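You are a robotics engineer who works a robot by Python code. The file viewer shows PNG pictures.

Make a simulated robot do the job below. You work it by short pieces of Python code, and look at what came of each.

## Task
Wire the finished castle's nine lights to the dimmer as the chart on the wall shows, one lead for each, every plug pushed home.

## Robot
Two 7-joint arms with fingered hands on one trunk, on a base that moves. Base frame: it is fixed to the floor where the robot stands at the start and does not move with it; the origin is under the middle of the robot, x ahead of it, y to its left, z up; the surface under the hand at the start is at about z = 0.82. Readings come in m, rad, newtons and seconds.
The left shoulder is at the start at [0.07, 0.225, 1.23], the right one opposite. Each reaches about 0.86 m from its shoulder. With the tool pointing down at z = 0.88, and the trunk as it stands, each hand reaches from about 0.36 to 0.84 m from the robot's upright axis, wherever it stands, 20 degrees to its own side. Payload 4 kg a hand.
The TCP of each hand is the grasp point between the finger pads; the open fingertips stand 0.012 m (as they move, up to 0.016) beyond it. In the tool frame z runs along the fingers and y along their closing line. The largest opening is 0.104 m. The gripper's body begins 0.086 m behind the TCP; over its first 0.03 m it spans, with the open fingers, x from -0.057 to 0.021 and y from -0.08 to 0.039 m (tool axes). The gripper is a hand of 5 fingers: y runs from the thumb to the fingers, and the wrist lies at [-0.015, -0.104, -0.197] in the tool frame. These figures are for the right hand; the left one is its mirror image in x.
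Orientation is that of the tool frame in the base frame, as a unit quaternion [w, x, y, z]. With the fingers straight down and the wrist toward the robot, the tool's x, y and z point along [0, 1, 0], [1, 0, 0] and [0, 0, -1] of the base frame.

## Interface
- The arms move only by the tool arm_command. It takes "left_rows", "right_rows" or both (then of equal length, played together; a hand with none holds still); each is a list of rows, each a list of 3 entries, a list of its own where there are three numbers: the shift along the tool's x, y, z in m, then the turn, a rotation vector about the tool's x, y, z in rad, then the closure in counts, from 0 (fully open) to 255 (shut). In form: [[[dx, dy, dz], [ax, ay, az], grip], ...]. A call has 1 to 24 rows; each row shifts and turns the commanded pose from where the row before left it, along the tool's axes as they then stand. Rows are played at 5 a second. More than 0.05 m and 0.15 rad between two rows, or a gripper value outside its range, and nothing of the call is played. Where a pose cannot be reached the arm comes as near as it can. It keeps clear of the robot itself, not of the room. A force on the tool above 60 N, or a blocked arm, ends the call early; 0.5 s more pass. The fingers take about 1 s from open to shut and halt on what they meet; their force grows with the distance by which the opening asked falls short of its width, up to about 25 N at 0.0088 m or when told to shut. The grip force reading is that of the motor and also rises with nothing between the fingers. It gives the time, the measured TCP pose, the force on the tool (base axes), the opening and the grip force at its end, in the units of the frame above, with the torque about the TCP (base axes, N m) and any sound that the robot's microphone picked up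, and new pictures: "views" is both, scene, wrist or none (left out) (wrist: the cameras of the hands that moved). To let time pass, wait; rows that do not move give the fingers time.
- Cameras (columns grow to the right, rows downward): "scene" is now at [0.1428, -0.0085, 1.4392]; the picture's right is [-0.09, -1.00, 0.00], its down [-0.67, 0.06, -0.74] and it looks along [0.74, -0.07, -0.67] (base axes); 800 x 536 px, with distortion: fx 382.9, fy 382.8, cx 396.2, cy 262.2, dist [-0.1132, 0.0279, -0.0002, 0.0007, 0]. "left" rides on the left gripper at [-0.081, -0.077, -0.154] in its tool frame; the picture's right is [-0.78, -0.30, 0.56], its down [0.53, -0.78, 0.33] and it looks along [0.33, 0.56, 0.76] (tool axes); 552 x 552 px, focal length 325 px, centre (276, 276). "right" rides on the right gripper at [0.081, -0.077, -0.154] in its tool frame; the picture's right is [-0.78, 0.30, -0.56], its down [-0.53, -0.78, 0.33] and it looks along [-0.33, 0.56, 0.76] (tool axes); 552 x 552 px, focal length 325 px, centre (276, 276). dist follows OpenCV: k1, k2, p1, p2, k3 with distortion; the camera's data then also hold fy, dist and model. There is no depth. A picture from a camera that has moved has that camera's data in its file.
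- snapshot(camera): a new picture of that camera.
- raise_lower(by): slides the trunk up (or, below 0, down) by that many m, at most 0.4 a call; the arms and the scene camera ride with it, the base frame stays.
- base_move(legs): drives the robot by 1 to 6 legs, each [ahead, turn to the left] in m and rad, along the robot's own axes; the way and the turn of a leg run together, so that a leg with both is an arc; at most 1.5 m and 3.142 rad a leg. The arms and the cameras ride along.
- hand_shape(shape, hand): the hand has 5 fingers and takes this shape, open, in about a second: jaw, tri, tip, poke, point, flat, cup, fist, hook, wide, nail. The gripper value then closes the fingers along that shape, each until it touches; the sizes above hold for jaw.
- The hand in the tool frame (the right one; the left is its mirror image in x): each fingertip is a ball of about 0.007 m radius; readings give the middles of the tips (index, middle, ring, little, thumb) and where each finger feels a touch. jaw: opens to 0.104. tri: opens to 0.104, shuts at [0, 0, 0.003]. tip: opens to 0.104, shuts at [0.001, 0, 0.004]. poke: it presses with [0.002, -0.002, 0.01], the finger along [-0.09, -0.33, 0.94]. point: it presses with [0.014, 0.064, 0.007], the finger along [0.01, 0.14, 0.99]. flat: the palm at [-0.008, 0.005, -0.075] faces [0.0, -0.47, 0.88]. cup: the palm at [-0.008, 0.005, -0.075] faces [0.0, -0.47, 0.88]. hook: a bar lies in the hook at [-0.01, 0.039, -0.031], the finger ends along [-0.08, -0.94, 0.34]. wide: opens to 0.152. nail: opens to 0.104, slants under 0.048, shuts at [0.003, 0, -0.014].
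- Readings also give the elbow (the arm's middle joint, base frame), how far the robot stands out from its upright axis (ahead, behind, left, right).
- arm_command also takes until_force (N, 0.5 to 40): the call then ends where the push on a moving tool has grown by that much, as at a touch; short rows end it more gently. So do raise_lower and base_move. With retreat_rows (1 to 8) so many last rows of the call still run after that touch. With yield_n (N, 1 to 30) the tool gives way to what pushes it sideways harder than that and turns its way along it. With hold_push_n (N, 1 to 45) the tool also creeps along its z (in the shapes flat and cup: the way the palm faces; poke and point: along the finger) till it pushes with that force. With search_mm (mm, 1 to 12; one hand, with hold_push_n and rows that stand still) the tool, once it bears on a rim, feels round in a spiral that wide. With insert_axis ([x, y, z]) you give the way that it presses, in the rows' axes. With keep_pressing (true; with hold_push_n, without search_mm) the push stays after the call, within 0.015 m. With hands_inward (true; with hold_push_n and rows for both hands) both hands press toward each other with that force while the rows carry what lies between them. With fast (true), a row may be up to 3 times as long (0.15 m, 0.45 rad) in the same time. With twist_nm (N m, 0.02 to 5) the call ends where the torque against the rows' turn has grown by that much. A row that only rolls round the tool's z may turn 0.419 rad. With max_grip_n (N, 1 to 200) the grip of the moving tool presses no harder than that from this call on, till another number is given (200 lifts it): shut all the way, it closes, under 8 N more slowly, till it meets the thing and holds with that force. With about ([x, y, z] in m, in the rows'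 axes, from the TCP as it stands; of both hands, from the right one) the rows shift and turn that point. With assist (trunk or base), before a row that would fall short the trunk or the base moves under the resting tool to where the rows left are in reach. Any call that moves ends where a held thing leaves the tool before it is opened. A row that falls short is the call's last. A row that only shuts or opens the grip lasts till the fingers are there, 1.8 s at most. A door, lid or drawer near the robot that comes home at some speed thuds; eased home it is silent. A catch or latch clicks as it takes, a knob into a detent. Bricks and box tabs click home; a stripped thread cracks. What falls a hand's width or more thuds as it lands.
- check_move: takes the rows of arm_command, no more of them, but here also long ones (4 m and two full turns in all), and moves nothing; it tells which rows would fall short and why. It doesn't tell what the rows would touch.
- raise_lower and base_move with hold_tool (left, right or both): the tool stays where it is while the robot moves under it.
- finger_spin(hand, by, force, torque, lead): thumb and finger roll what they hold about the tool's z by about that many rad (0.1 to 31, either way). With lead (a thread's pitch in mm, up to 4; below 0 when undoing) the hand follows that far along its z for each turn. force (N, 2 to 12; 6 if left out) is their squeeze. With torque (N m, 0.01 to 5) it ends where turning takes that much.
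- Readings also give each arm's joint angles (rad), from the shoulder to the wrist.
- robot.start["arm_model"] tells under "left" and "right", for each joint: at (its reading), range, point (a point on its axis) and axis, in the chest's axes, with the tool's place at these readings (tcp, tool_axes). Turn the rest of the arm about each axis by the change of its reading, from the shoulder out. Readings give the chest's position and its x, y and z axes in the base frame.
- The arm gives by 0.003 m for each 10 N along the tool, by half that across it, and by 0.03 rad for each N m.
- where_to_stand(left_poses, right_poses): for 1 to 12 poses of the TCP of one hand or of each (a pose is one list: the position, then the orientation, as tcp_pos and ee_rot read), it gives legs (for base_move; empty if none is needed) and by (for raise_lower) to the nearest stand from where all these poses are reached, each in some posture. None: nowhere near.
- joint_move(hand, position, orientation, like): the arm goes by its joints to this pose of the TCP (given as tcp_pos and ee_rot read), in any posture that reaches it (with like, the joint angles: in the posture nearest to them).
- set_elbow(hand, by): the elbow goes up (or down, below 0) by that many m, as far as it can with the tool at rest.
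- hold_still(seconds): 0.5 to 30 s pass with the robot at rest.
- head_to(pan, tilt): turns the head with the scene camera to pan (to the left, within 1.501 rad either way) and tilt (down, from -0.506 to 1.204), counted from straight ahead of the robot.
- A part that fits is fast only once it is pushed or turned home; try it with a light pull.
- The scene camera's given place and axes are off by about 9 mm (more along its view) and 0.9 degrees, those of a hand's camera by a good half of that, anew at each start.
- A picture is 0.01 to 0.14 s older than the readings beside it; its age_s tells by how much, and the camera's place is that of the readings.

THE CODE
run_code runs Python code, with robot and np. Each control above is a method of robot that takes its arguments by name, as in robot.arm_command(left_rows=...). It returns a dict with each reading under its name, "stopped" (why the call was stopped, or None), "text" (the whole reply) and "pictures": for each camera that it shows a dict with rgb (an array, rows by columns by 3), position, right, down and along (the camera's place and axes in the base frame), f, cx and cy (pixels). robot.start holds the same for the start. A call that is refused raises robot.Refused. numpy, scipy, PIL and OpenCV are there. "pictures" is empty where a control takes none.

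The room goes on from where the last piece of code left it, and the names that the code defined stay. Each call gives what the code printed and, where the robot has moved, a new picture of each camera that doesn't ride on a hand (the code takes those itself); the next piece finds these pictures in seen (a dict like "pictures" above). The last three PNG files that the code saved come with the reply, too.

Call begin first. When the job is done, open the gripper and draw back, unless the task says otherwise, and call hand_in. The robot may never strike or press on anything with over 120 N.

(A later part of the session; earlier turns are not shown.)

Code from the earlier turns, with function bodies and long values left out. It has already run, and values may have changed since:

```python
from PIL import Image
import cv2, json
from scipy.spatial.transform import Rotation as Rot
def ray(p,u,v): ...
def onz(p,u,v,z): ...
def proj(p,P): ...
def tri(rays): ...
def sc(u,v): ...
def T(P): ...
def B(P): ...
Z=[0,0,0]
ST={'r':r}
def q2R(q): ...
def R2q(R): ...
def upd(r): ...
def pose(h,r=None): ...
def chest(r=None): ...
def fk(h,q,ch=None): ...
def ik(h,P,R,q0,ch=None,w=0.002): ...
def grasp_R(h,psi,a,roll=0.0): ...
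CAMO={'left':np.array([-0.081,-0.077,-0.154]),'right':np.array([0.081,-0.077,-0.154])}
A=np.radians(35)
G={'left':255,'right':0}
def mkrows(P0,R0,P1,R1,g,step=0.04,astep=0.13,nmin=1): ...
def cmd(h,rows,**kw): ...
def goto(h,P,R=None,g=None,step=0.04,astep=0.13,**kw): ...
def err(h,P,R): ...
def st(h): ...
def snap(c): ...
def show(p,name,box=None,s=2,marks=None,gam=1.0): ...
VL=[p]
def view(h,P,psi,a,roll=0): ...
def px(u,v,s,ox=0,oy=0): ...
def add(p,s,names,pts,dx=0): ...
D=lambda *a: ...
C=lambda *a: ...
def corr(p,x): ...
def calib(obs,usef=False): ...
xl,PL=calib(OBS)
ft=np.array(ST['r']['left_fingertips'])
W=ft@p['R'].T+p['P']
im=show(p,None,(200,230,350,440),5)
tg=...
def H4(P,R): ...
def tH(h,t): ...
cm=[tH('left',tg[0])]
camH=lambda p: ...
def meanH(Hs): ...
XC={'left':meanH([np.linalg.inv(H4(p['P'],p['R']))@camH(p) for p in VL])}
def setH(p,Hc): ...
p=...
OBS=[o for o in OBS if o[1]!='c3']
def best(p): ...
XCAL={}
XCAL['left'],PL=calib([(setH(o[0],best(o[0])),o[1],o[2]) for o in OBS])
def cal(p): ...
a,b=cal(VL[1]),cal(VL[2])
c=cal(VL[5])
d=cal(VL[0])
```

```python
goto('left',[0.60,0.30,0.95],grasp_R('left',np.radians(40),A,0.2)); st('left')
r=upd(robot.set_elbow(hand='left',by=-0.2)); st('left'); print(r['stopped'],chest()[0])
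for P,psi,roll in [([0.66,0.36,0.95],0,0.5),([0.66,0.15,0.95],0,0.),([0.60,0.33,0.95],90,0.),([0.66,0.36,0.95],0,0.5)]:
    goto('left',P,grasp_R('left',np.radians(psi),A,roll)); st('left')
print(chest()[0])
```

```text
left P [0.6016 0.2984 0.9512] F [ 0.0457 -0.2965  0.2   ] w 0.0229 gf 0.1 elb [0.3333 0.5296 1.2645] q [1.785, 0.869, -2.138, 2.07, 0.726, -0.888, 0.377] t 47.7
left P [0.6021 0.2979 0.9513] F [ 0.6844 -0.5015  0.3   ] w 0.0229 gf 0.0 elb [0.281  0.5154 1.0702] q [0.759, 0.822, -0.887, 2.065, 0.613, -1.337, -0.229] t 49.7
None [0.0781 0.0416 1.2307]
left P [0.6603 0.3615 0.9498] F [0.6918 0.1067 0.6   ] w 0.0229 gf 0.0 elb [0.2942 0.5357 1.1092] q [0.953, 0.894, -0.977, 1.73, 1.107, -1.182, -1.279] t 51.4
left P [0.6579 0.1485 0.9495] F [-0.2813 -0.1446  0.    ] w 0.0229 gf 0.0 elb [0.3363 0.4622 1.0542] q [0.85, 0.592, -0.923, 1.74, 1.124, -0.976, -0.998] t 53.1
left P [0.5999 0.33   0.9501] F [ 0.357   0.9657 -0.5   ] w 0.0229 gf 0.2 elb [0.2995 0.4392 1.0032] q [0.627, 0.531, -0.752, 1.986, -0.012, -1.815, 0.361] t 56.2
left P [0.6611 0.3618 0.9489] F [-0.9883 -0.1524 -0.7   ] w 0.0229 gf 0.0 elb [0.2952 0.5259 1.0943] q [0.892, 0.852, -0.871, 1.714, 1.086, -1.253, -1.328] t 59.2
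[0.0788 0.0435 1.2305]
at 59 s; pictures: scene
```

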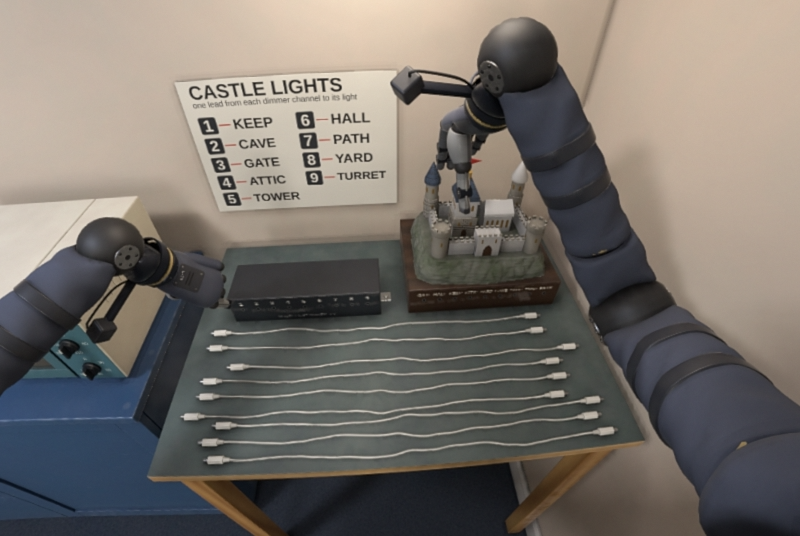

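```python
goto('left',[0.58,0.33,0.97],grasp_R('left',np.radians(60),A,0.)); st('left')
upd(robot.hand_shape(shape='tip',hand='right')); G['right']=200
st('right')
goto('right',[0.62,-0.05,1.05],grasp_R('right',np.radians(-75),np.radians(20),0.)); st('right')
goto('right',[0.62,-0.08,0.96],grasp_R('right',np.radians(-60),A,0.)); st('right')
r=upd(robot.set_elbow(hand='right',by=-0.12)); st('right'); print(r['stopped'],r['stands out'])
p=snap('right');show(p,'a')
```

```text
left P [0.5779 0.3276 0.9722] F [ 0.6766  0.2055 -0.2   ] w 0.0229 gf 0.1 elb [0.2463 0.5172 1.0394] q [0.55, 0.826, -0.688, 2.224, 0.337, -1.454, 0.101] t 61.4
right P [ 0.6811 -0.0698  1.1416] F [-0.2281  0.1672 -0.8   ] w 0.1037 gf 0.1 elb [ 0.4585 -0.2493  1.0959] q [1.077, 0.323, -0.468, 1.784, 0.513, -2.005, 0.564] t 62.3
right P [ 0.6198 -0.0491  1.0501] F [0.2051 0.6387 0.4   ] w 0.0274 gf 0.0 elb [ 0.4427 -0.2894  1.0959] q [1.058, 0.476, -0.941, 2.035, 0.494, -1.955, 0.674] t 63.6
right P [ 0.6202 -0.0816  0.9598] F [ 0.0457 -0.2965  0.1   ] w 0.0211 gf 0.0 elb [ 0.4047 -0.3395  1.0701] q [0.929, 0.648, -1.183, 2.098, 0.26, -1.665, 0.503] t 64.7
right P [ 0.6189 -0.0807  0.9603] F [ 0.0079 -0.7071  0.3   ] w 0.0211 gf 0.1 elb [ 0.3279 -0.2499  0.9535] q [0.464, 0.304, -0.602, 2.098, -0.101, -1.714, -0.066] t 66.0
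None [0.569, 0.27, 0.536, 0.384]
at 66 s; pictures: scene, a.png
```

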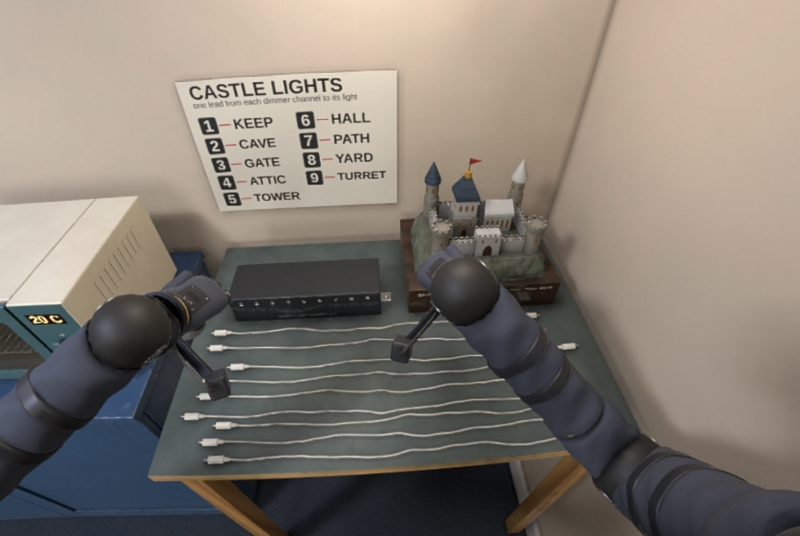

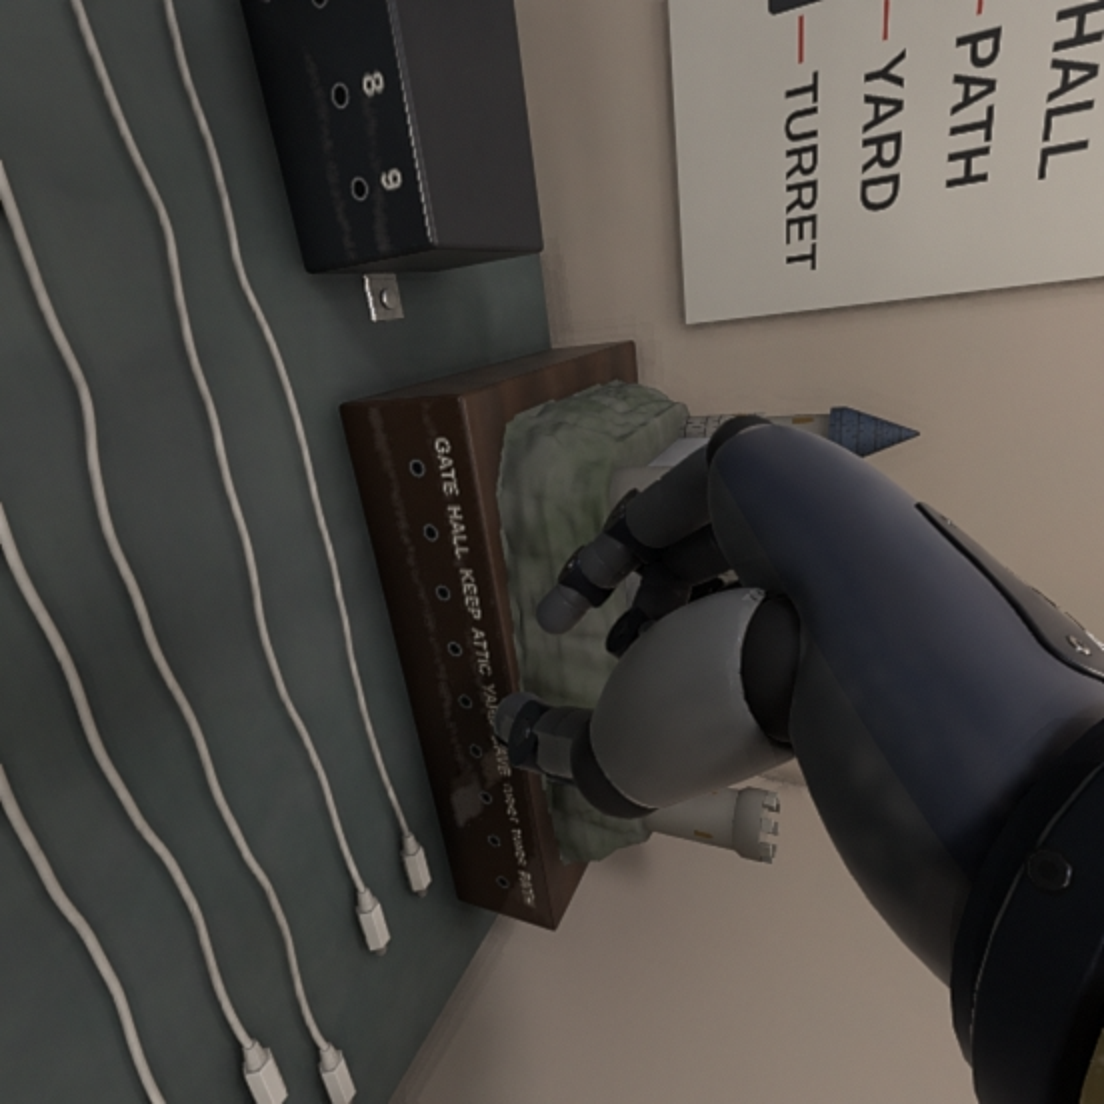

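```python
def predict(h,P1,R1,n=8):
    P0,R0=pose(h); q=np.array(ST['r'][h+'_joint angles'],float); rv=Rot.from_matrix(R1@R0.T).as_rotvec(); out=[]
    for s in np.linspace(0,1,n+1)[1:]:
        P=P0+(np.array(P1)-P0)*s; R=Rot.from_rotvec(rv*s).as_matrix()@R0
        q,e=ik(h,P,R,q); pts=fk(h,q)[2]
        out.append((pts[3],pts[5],P+R@CAMO[h],e))
    return out
def goto(h,P,R=None,g=None,step=0.04,astep=0.13,guard=True,**kw):
    P0,R0=pose(h); R=R0 if R is None else R; P=np.array(P,float)
    big=np.linalg.norm(P-P0)>0.04 or Rot.from_matrix(R@R0.T).magnitude()>0.15
    if guard and big:
        o=predict(h,P,R,5)
        ey=min(x[0][1] for x in o); wy=min(x[1][1] for x in o); cy=min(x[2][1] for x in o); cz=min(x[2][2] for x in o); e=max(x[3] for x in o)
        if ey<-0.325 or wy<-0.35 or cy<-0.37 or cz<0.87 or e>0.004: raise Exception('guard: elbow %.3f wrist %.3f cam %.3f camz %.3f e %.4f'%(ey,wy,cy,cz,e))
    return cmd(h,mkrows(P0,R0,P,R,G[h] if g is None else g,step,astep),**kw)
VR=[p]
VR.append(view('right',[0.67,-0.15,0.90],-40,35,0))
VR.append(view('right',[0.67,-0.24,0.90],-40,35,0))
VR.append(view('right',[0.66,-0.10,0.89],0,35,0))
for i in range(3): show(VR[-3+i],'v%d'%i,gam=0.7)
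```

```text
Traceback (most recent call last):
  File "code17", line 18, in <module>
    VR.append(view('right',[0.67,-0.15,0.90],-40,35,0))
              ~~~~^^^^^^^^^^^^^^^^^^^^^^^^^^^^^^^^^^^^
  File "code9", line 4, in view
    r=goto(h,P,grasp_R(h,np.radians(psi),np.radians(a),np.radians(roll)))
  File "code17", line 15, in goto
    if ey<-0.325 or wy<-0.35 or cy<-0.37 or cz<0.87 or e>0.004: raise Exception('guard: elbow %.3f wrist %.3f cam %.3f camz %.3f e %.4f'%(ey,wy,cy,cz,e))
                                                                ^^^^^^^^^^^^^^^^^^^^^^^^^^^^^^^^^^^^^^^^^^^^^^^^^^^^^^^^^^^^^^^^^^^^^^^^^^^^^^^^^^^^^^^^^
Exception: guard: elbow -0.346 wrist -0.165 cam -0.110 camz 0.980 e 0.0000
at 66 s; pictures: none, as the robot has not moved
```

```python
r=upd(robot.base_move(legs=[[-0.15,0],[0,0.55],[0.186,0],[0,-0.60]]))
print(r['stopped'],r['robot x, y, heading'],chest(),r['stands out']); st('left'); st('right')
```

```text
None [0.1015, 0.1303, -0.11] (array([0.0816, 0.1435, 1.2303]), array([[ 0.9993, -0.0395,  0.0003],
       [ 0.0395,  0.9993, -0.0004],
       [-0.0002,  0.0003,  1.    ]])) [0.57, 0.27, 0.536, 0.386]
left P [0.5918 0.4101 0.9718] F [0.2051 0.6387 0.2   ] w 0.0229 gf 0.2 elb [0.2646 0.6095 1.0377] q [0.552, 0.826, -0.686, 2.224, 0.339, -1.454, 0.096] t 72.1
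right P [ 0.6169 -0.0023  0.9594] F [ 0.654  -0.3039 -0.4   ] w 0.0211 gf 0.0 elb [ 0.3192 -0.1595  0.9528] q [0.466, 0.305, -0.607, 2.096, -0.103, -1.712, -0.063] t 72.1
at 72 s; pictures: scene
```

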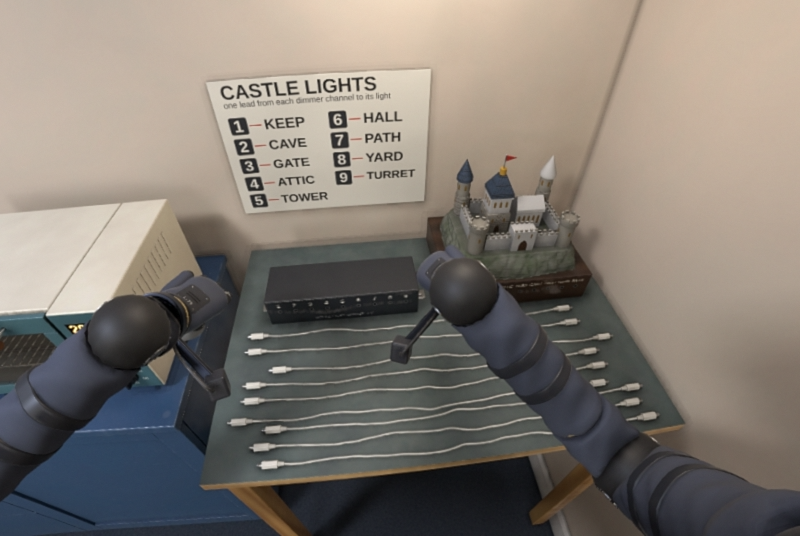

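```python
VR=[]
VR.append(view('right',[0.67,-0.12,0.90],-40,35,0))
VR.append(view('right',[0.67,-0.23,0.90],-40,35,0))
VR.append(view('right',[0.66,-0.10,0.89],-5,35,0))
for i in range(3): show(VR[-3+i],'v%d'%i,gam=0.7)
```

```text
right P [ 0.6696 -0.1178  0.8987] F [-0.4563  0.3344  0.3   ] w 0.0211 gf 0.1 elb [ 0.2645 -0.2834  0.9953] q [0.321, 0.71, -0.393, 1.906, 0.503, -1.063, -0.473] t 73.9
Traceback (most recent call last):
  File "code19", line 4, in <module>
    VR.append(view('right',[0.67,-0.23,0.90],-40,35,0))
              ~~~~^^^^^^^^^^^^^^^^^^^^^^^^^^^^^^^^^^^^
  File "code9", line 4, in view
    r=goto(h,P,grasp_R(h,np.radians(psi),np.radians(a),np.radians(roll)))
  File "code17", line 15, in goto
    if ey<-0.325 or wy<-0.35 or cy<-0.37 or cz<0.87 or e>0.004: raise Exception('guard: elbow %.3f wrist %.3f cam %.3f camz %.3f e %.4f'%(ey,wy,cy,cz,e))
                                                                ^^^^^^^^^^^^^^^^^^^^^^^^^^^^^^^^^^^^^^^^^^^^^^^^^^^^^^^^^^^^^^^^^^^^^^^^^^^^^^^^^^^^^^^^^
Exception: guard: elbow -0.340 wrist -0.245 cam -0.190 camz 0.979 e 0.0000
at 74 s; pictures: scene
```

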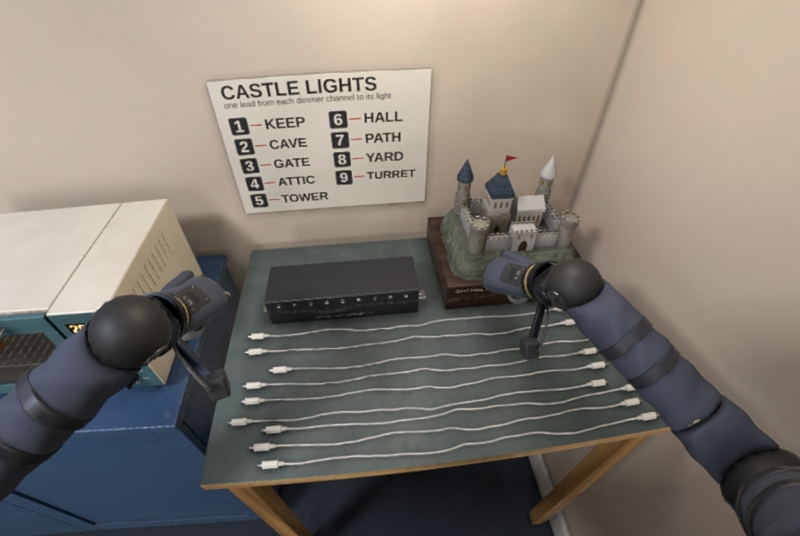

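```python
r=upd(robot.set_elbow(hand='right',by=-0.07)); st('right'); print(r['stopped'])
def elbow_in(ymin=-0.22):
    e=T(ST['r']['right_elbow'])
    if e[1]<ymin:
        upd(robot.set_elbow(hand='right',by=-0.15)); print('elbow',e,'->',T(ST['r']['right_elbow']))
def goto(h,P,R=None,g=None,step=0.04,astep=0.13,guard=True,**kw):
    P0,R0=pose(h); R=R0 if R is None else R; P=np.array(P,float)
    d=np.linalg.norm(P-P0); ang=Rot.from_matrix(R@R0.T).magnitude()
    if guard and (d>0.04 or ang>0.15):
        for k in range(2):
            o=predict(h,P,R,5)
            ey=min(x[0][1] for x in o); wy=min(x[1][1] for x in o); cy=min(x[2][1] for x in o); cz=min(x[2][2] for x in o); e=max(x[3] for x in o)
            if ey<-0.315 and k==0: elbow_in(0)
            else: break
        if wy<-0.35 or cy<-0.37 or cz<0.87 or e>0.004 or (ey<-0.315 and d<0.05 and ang<0.2): raise Exception('guard: elbow %.3f wrist %.3f cam %.3f camz %.3f e %.4f'%(ey,wy,cy,cz,e))
        if ey<-0.315:
            Rm=Rot.from_rotvec(Rot.from_matrix(R@R0.T).as_rotvec()/2).as_matrix()@R0
            r=goto(h,(P+P0)/2,Rm,g,step,astep,guard,**kw)
            if r['stopped']: return r
            return goto(h,P,R,g,step,astep,guard,**kw)
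        P0,R0=pose(h)
    return cmd(h,mkrows(P0,R0,P,R,G[h] if g is None else g,step,astep),**kw)
VR.append(view('right',[0.67,-0.23,0.90],-40,35,0))
VR.append(view('right',[0.66,-0.10,0.89],-5,35,0))
for i in range(3): show(VR[-3+i],'v%d'%i,gam=0.7)
```

```text
right P [ 0.6698 -0.1175  0.8987] F [-0.0379 -0.4106  0.2   ] w 0.0211 gf 0.0 elb [ 0.252  -0.1634  0.9256] q [0.223, 0.269, 0.01, 1.904, 0.379, -1.265, -0.944] t 75.1
None
right P [ 0.6707 -0.2307  0.9004] F [ 0.0457 -0.2965 -0.1   ] w 0.0211 gf 0.0 elb [ 0.2411 -0.2225  0.944 ] q [0.194, 0.456, 0.194, 1.784, 0.667, -1.203, -1.117] t 76.8
right P [ 0.6604 -0.0987  0.8907] F [ 0.2129 -0.0684  0.9   ] w 0.0211 gf 0.0 elb [ 0.258  -0.2236  0.9499] q [0.264, 0.466, -0.002, 1.749, 1.03, -1.307, -1.52] t 78.7
at 79 s; pictures: scene, v0.png, v1.png, v2.png
```

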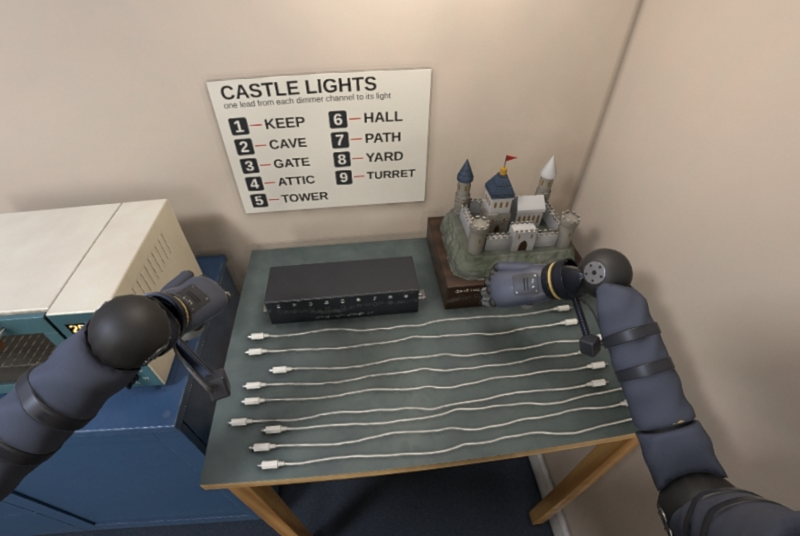

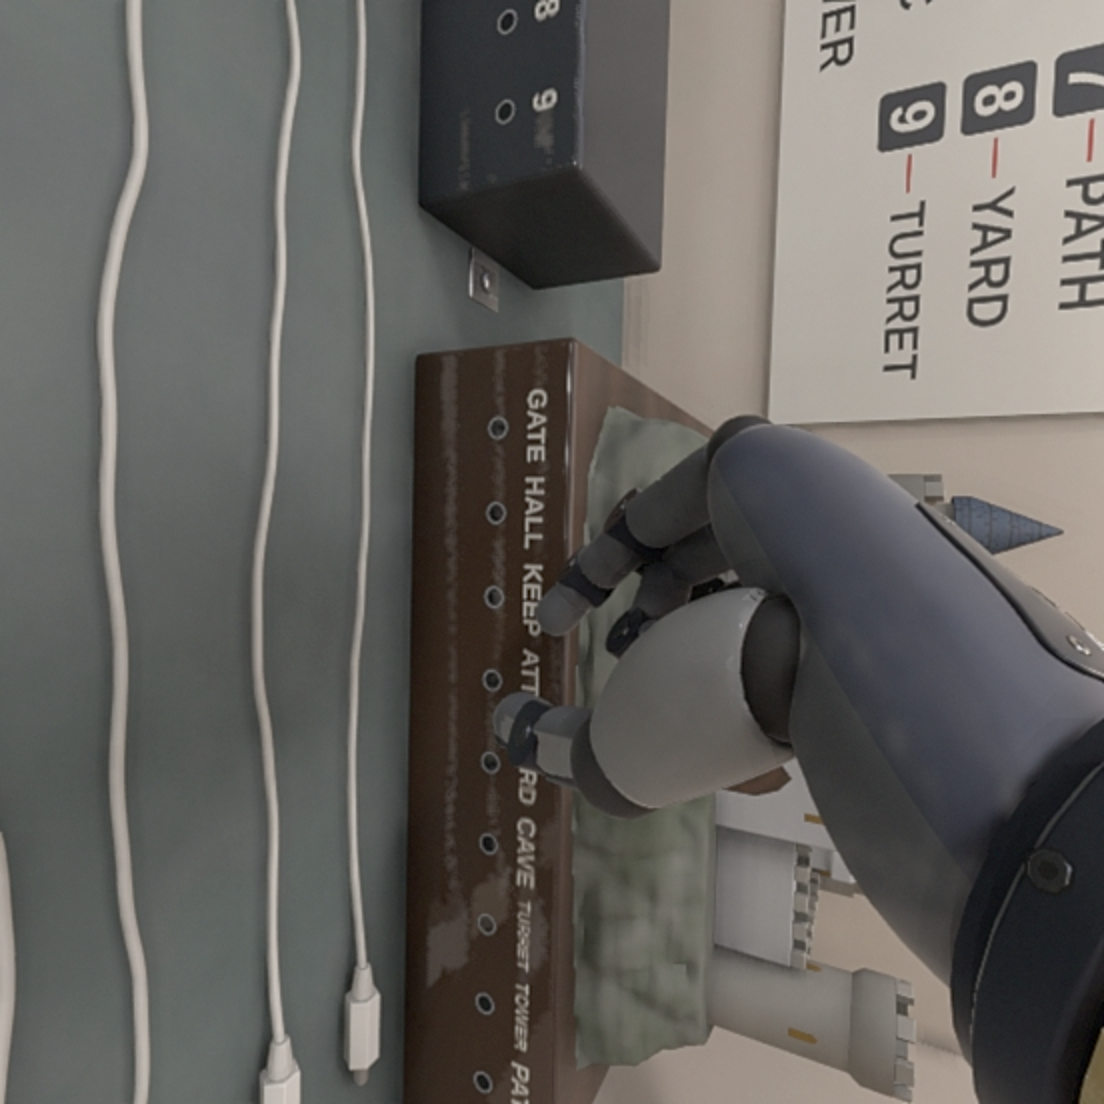

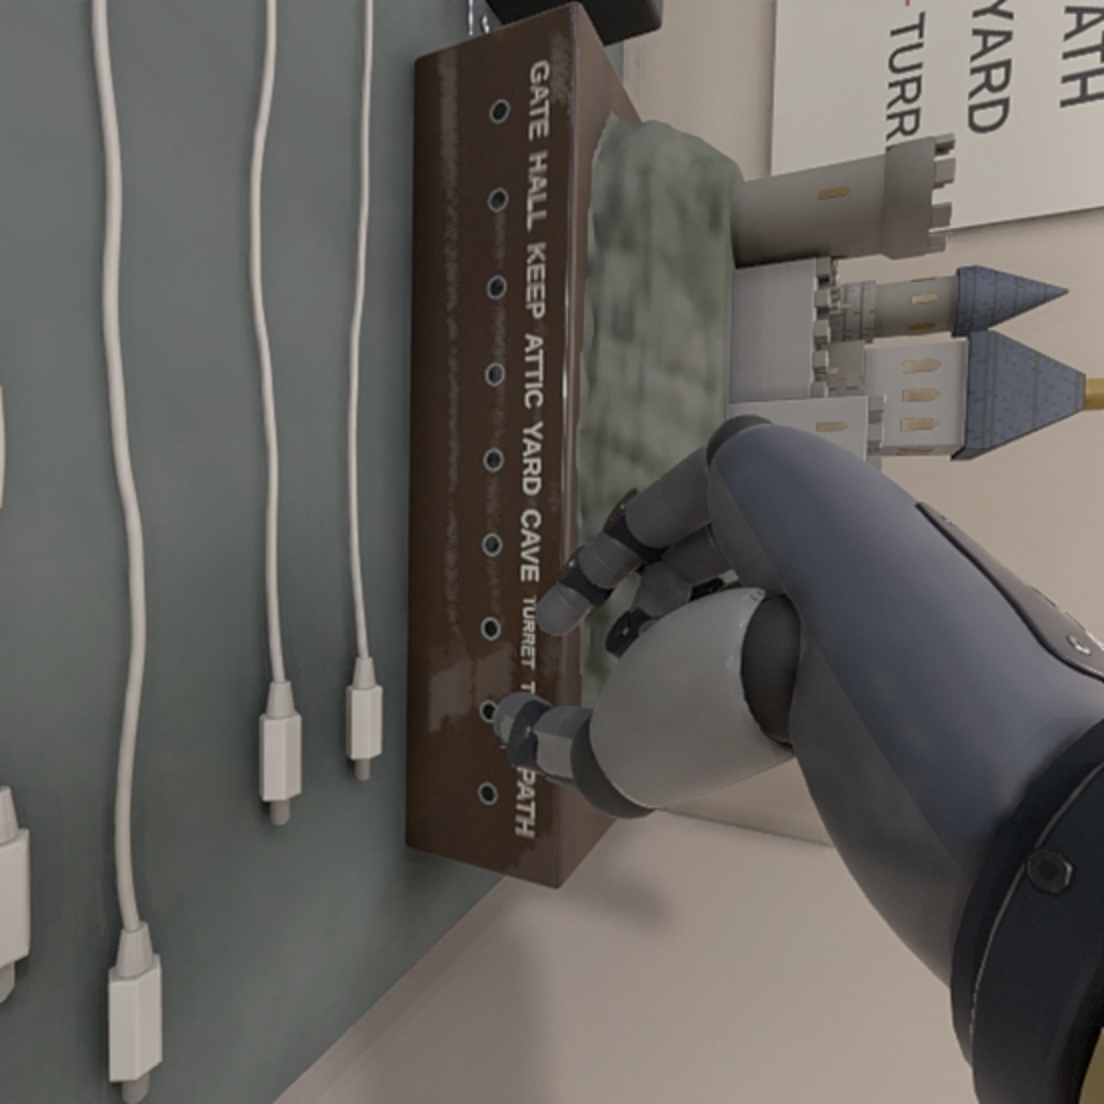

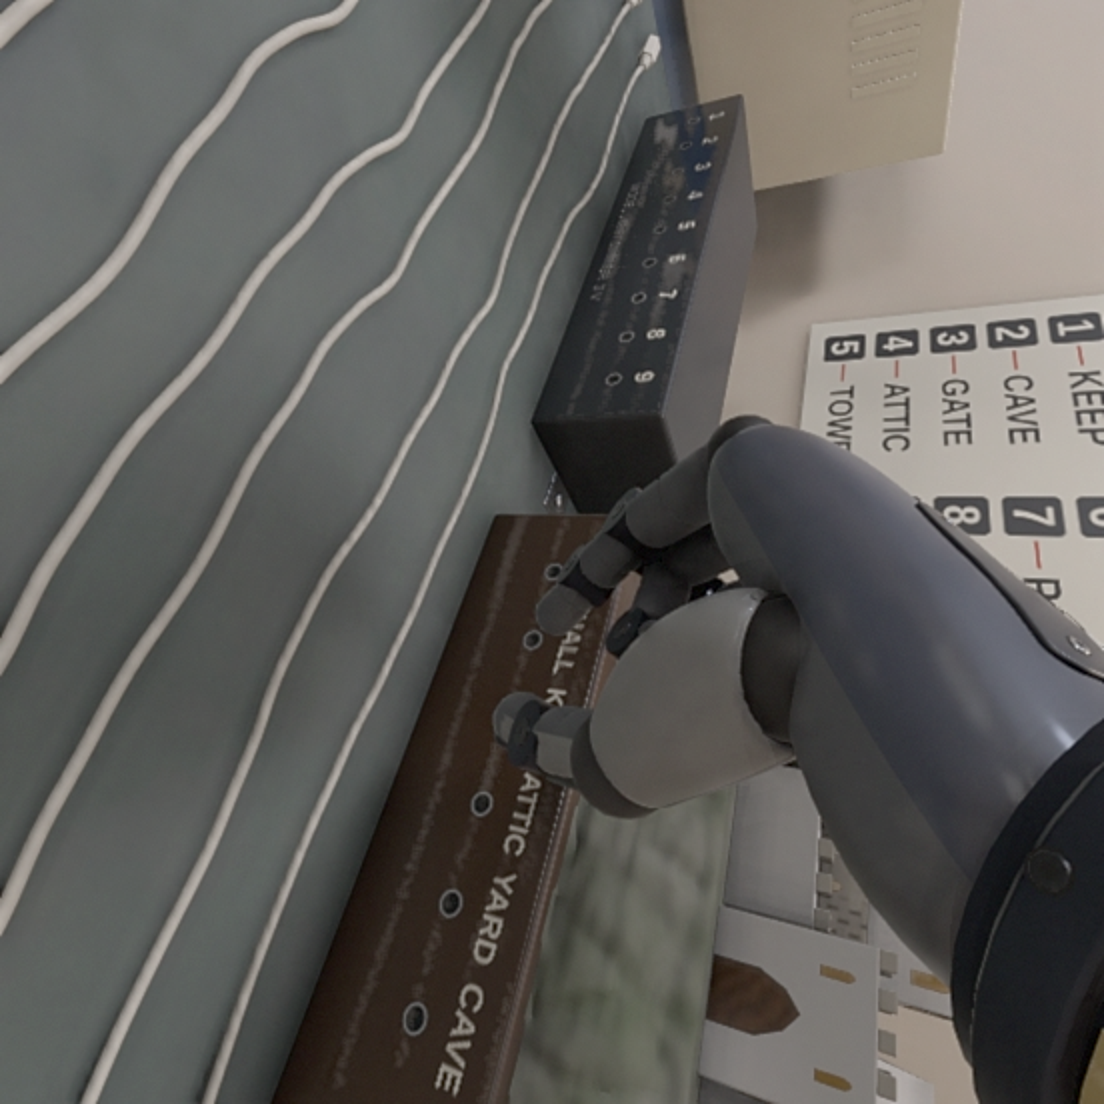

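```python
VR.append(view('right',[0.66,-0.15,0.92],-20,10,10))
VR.append(view('right',[0.66,-0.19,0.90],-30,35,35))
VR.append(view('right',[0.65,-0.17,0.92],-65,5,0))
VR.append(view('right',[0.64,-0.16,0.91],-40,50,-10))
ims=[show(v,None,s=1.5,gam=0.7) for v in VR[-4:]]
Image.fromarray(np.hstack(ims[:2])).save('v0.png');Image.fromarray(np.hstack(ims[2:])).save('v1.png')
```

```text
right P [ 0.6603 -0.1509  0.9201] F [-0.7223  0.091  -0.5   ] w 0.0211 gf 0.1 elb [ 0.3378 -0.2318  0.9973] q [0.576, 0.51, -0.094, 1.543, 0.904, -1.705, -1.054] t 80.5
right P [ 0.6605 -0.192   0.9002] F [-0.0836 -0.1141  1.1   ] w 0.0211 gf 0.1 elb [ 0.3118 -0.2539  0.9953] q [0.494, 0.6, -0.374, 1.744, 0.429, -1.59, -1.011] t 82.4
right P [ 0.6488 -0.1691  0.9202] F [-0.1824 -0.1293  0.4   ] w 0.0211 gf 0.1 elb [ 0.2893 -0.2026  0.9522] q [0.361, 0.393, 0.134, 1.794, 0.583, -1.562, -0.403] t 85.0
right P [ 0.6404 -0.1597  0.9102] F [ 0.5477 -0.9274 -0.9   ] w 0.0211 gf 0.0 elb [ 0.1594 -0.2216  0.9332] q [-0.086, 0.45, 0.04, 2.058, 0.38, -0.782, -0.866] t 87.4
at 87 s; pictures: scene, v0.png, v1.png
```

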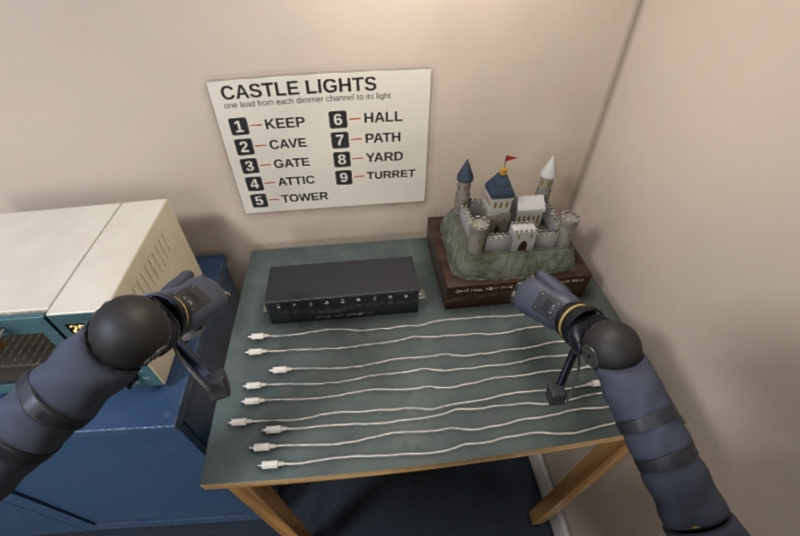

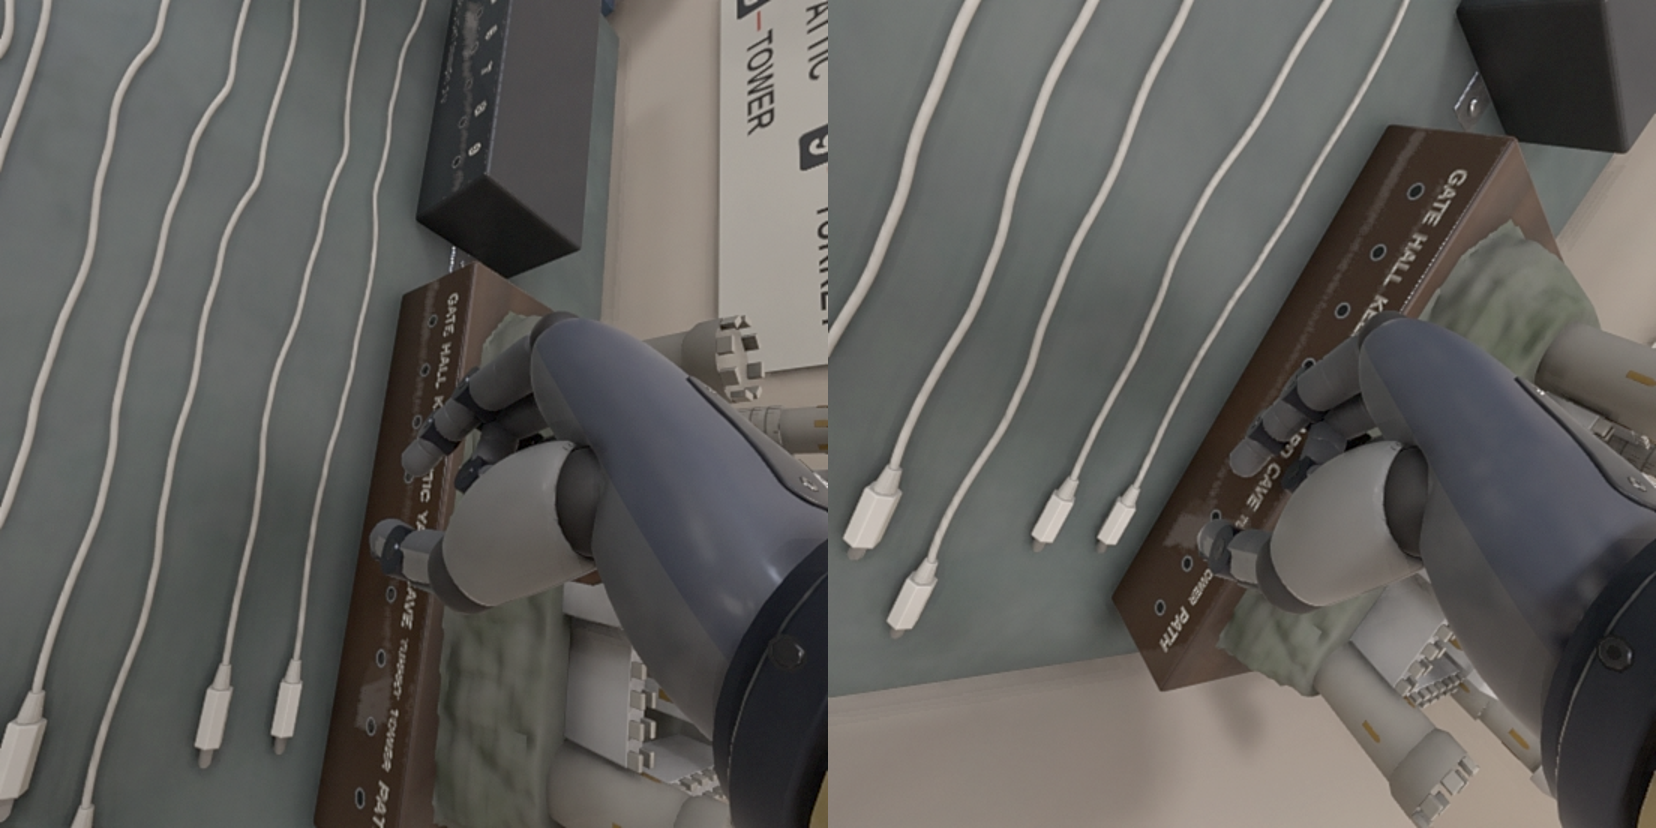

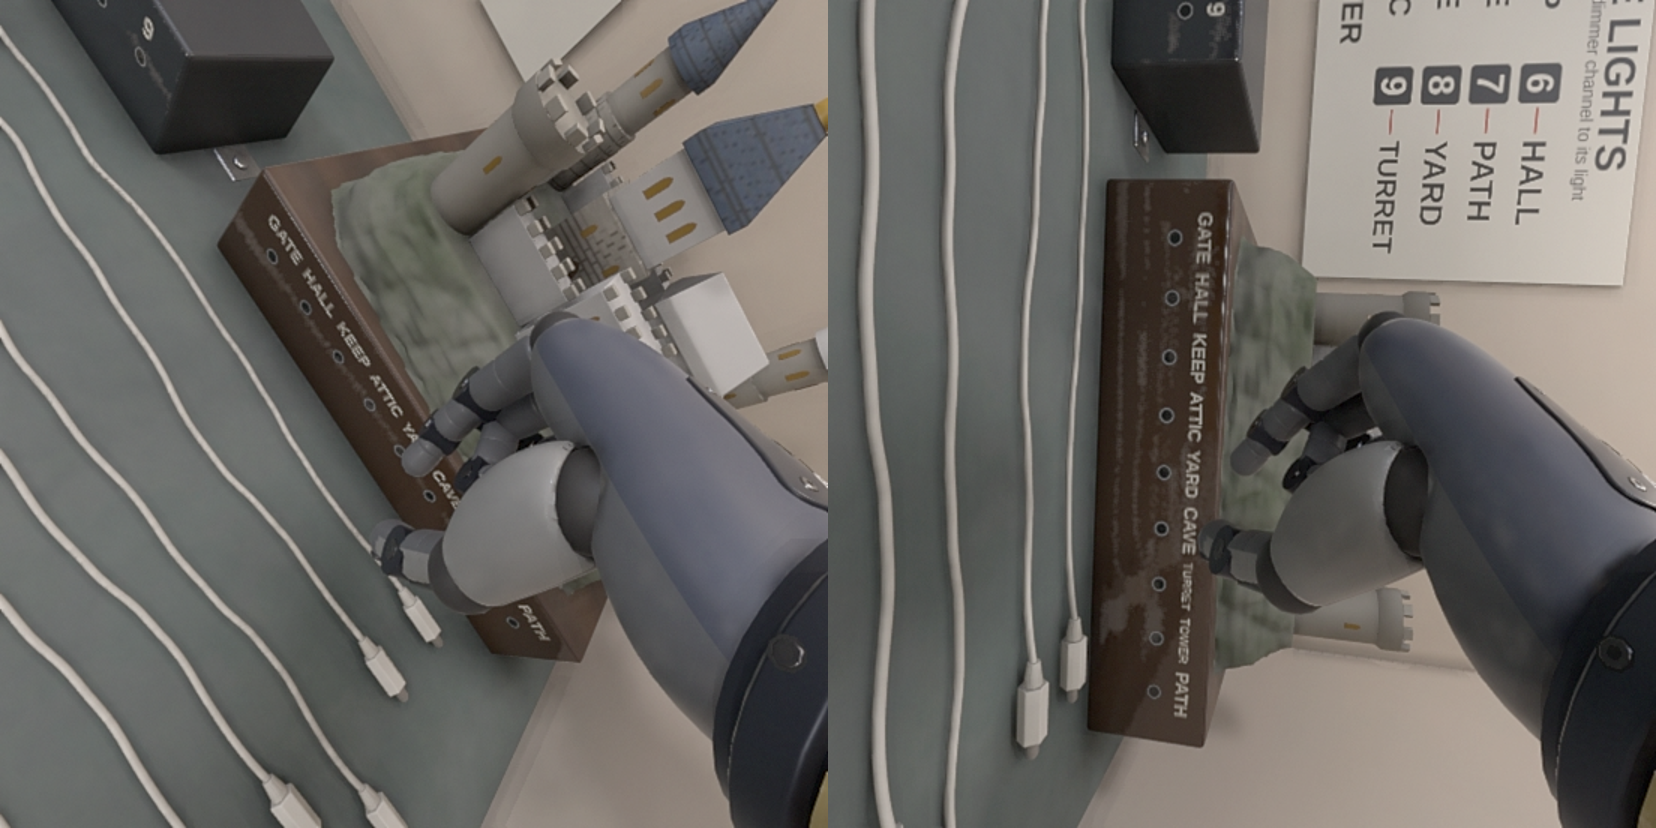

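```python
OBSL=OBS; OBS=[]
add(VR[0],2,D(8,9)+C(*range(1,10)),[(507,22),(505,111),(498,428),(496,513),(494,597),(492,680),(490,762),(488,843),(487,923),(485,1003),(483,1082)])
add(VR[1],2,C(*range(1,10)),[(499,110),(497,199),(496,287),(494,374),(493,460),(491,545),(490,628),(489,711),(487,793)])
add(VR[2],2,D(6,7,8,9)+C(1,2,4,5,6),[(649,262),(638,298),(626,337),(613,379),(553,572),(532,640),(482,804),(451,903),(415,1019)])
add(VR[3],1.5,D(9)+C(1,2,3,6,7,8,9),[(457,162),(433,320),(425,370),(417,422),(391,594),(381,659),(371,726),(360,798)])
add(VR[4],1.5,C(1,2,3,8,9),[(1416,191),(1378,252),(1342,310),(1187,563),(1160,607)],828)
add(VR[5],1.5,D(9)+C(1,2,3,4,6,9),[(140,56),(272,256),(305,307),(338,356),(369,404),(429,496),(513,622)])
add(VR[6],1.5,D(9)+C(*range(1,10)),[(1185,11),(1175,237),(1172,297),(1169,357),(1166,415),(1164,472),(1161,528),(1159,584),(1156,638),(1154,691)],828)
OBSR=[o for o in OBS if o[1] not in ('d6','d7')]
XC['right']=meanH([np.linalg.inv(H4(p['P'],p['R']))@camH(p) for p in VR])
XCAL['right'],PR=calib([(setH(o[0],best(o[0])),o[1],o[2]) for o in OBSR])
for k,v in PR.items(): print(k,v)
c=[cal(v) for v in VR]
print('base top L',tri([ray(c[0],*px(572,340,2)),ray(c[3],*px(474,262,1.5)),ray(c[5],*px(263,168,1.5)),ray(c[4],*px(1510-828,138,1.5))]))
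print('base bot L',tri([ray(c[0],*px(416,355,2)),ray(c[3],*px(402,296,1.5)),ray(c[5],*px(218,244,1.5)),ray(c[4],*px(1386-828,127,1.5))]))
print('base top R',tri([ray(c[1],*px(557,886,2)),ray(c[5],*px(580,661,1.5)),ray(c[4],*px(1161-828,690,1.5))]))
print('table edge',onz(c[1],*px(300,1078,2),0.821),onz(c[5],*px(490,815,1.5),0.821),onz(c[4],*px(850-828,693,1.5),0.821))
print('tower top',tri([ray(c[1],*px(945,195,2)),ray(c[5],*px(570,95,1.5)),ray(c[3],*px(745,358,1.5))]))
print('tower foot front',tri([ray(c[1],*px(731,222,2)),ray(c[5],*px(440,212,1.5))]))
```

```text
rms 0.36888385909005383 x [ 0.001   0.0008 -0.0051 -0.0095  0.0003 -0.0033 -0.    ] sd [0.0005 0.0004 0.0002 0.0016 0.0017 0.0008 0.    ]
 view 9 [ 0.5204 -0.2181] [0.2225 0.268 ]
 view 10 [ 0.2424 -0.1661] [0.1675 0.2509]
 view 11 [-0.3149  0.1437] [0.4879 0.1246]
 view 12 [ 0.0715 -0.1291] [0.1307 0.247 ]
 view 13 [-0.361   0.1219] [0.23   0.4039]
 view 14 [-0.2681  0.2378] [0.2098 0.2027]
 view 15 [-0.28    0.1967] [0.1374 0.3774]
c1 [ 0.7035 -0.043   0.8617]
c2 [ 0.7037 -0.0739  0.8616]
c3 [ 0.7041 -0.105   0.8614]
c4 [ 0.7043 -0.1359  0.8614]
c5 [ 0.7038 -0.1668  0.8619]
c6 [ 0.7044 -0.198   0.8616]
c7 [ 0.7045 -0.2292  0.8616]
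c8 [ 0.7047 -0.2601  0.8616]
c9 [ 0.705  -0.2912  0.8617]
d8 [0.7016 0.0986 0.8617]
d9 [0.7028 0.0687 0.8615]
base top L (array([ 0.7062, -0.0128,  0.8885]), [np.float64(0.0006051229998451155), np.float64(0.0004480660912430707), np.float64(0.0011092877039147089), np.float64(0.0007588594311064017)])
base bot L (array([ 0.7071, -0.0129,  0.8203]), [np.float64(0.00039516127062426745), np.float64(0.001046666735526094), np.float64(0.0009798584400511152), np.float64(0.000980189083977239)])
base top R (array([ 0.709 , -0.3216,  0.8893]), [np.float64(5.3082817567676087e-05), np.float64(0.00029287761021800935), np.float64(0.0002901859520539385)])
table edge [ 0.6545 -0.3782  0.821 ] [ 0.6435 -0.3807  0.821 ] [ 0.5921 -0.376   0.821 ]
tower top (array([ 0.7608, -0.0727,  1.0048]), [np.float64(0.0014054151942980689), np.float64(0.0019134787427247258), np.float64(0.0011123012736000153)])
tower foot front (array([ 0.7473, -0.0753,  0.9355]), [np.float64(0.0011489709954726833), np.float64(0.0011489709954727431)])
at 87 s; pictures: none, as the robot has not moved
```

```python
SOCK={}
for i in range(1,10):
    SOCK['d%d'%i]=np.array([0.7012+0.00021*(i-1),0.3162-0.03098*(i-1),0.8607])
    SOCK['c%d'%i]=np.array([0.7036+0.00016*(i-1),-0.0429-0.03103*(i-1),0.8612])
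goto('right',[0.65,-0.12,0.92],grasp_R('right',np.radians(10),A,0.)); st('right')
goto('left',[0.585,0.03,0.95],grasp_R('left',np.radians(72),0.1,0.)); st('left')
ims=[]
for shp,g in [('nail',225),('tip',200),('tip',225)]:
    if ST['r']['left_shape']!=shp: upd(robot.hand_shape(shape=shp,hand='left'))
    r=cmd('left',[[Z,Z,g]]*3); print(r['left_grip_width'],r['left_fingertips'])
    p=cal(snap('right')); u,v=proj(p,pose('left')[0])[0]
    ims.append(np.rot90(show(p,None,(u-40,v-80,u+140,v+80),4,gam=0.6),1))
Image.fromarray(np.hstack(ims)).save('a.png'); show(p,'b',gam=0.7)
```

```text
right P [ 0.6501 -0.1201  0.9202] F [-0.7149  0.6992  0.1   ] w 0.0211 gf 0.0 elb [ 0.2759 -0.3181  1.0353] q [0.407, 0.855, -0.307, 1.653, 1.55, -1.183, -1.702] t 89.6
left P [0.5852 0.0293 0.9493] F [ 0.5094 -0.0226  0.1   ] w 0.0229 gf 0.0 elb [0.4043 0.3347 1.0333] q [0.899, -0.089, -1.131, 1.609, 0.253, -1.672, 0.836] t 92.2
0.0123 [[-0.0024, 0.0127, -0.0135], [0.0091, -0.004, -0.047], [0.0248, -0.0066, -0.0548], [0.0362, -0.0079, -0.0608], [-0.0031, -0.0137, -0.0148]]
0.0224 [[-0.0009, 0.0177, 0.004], [0.0073, -0.0037, -0.0473], [0.0248, -0.0066, -0.0548], [0.0373, -0.0081, -0.0616], [-0.0004, -0.0192, 0.0026]]
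0.0122 [[-0.0006, 0.0132, 0.0046], [0.0095, -0.0037, -0.047], [0.0252, -0.0066, -0.0559], [0.0353, -0.0075, -0.0618], [0.0002, -0.0143, 0.0029]]
at 98 s; pictures: scene, a.png, b.png
```

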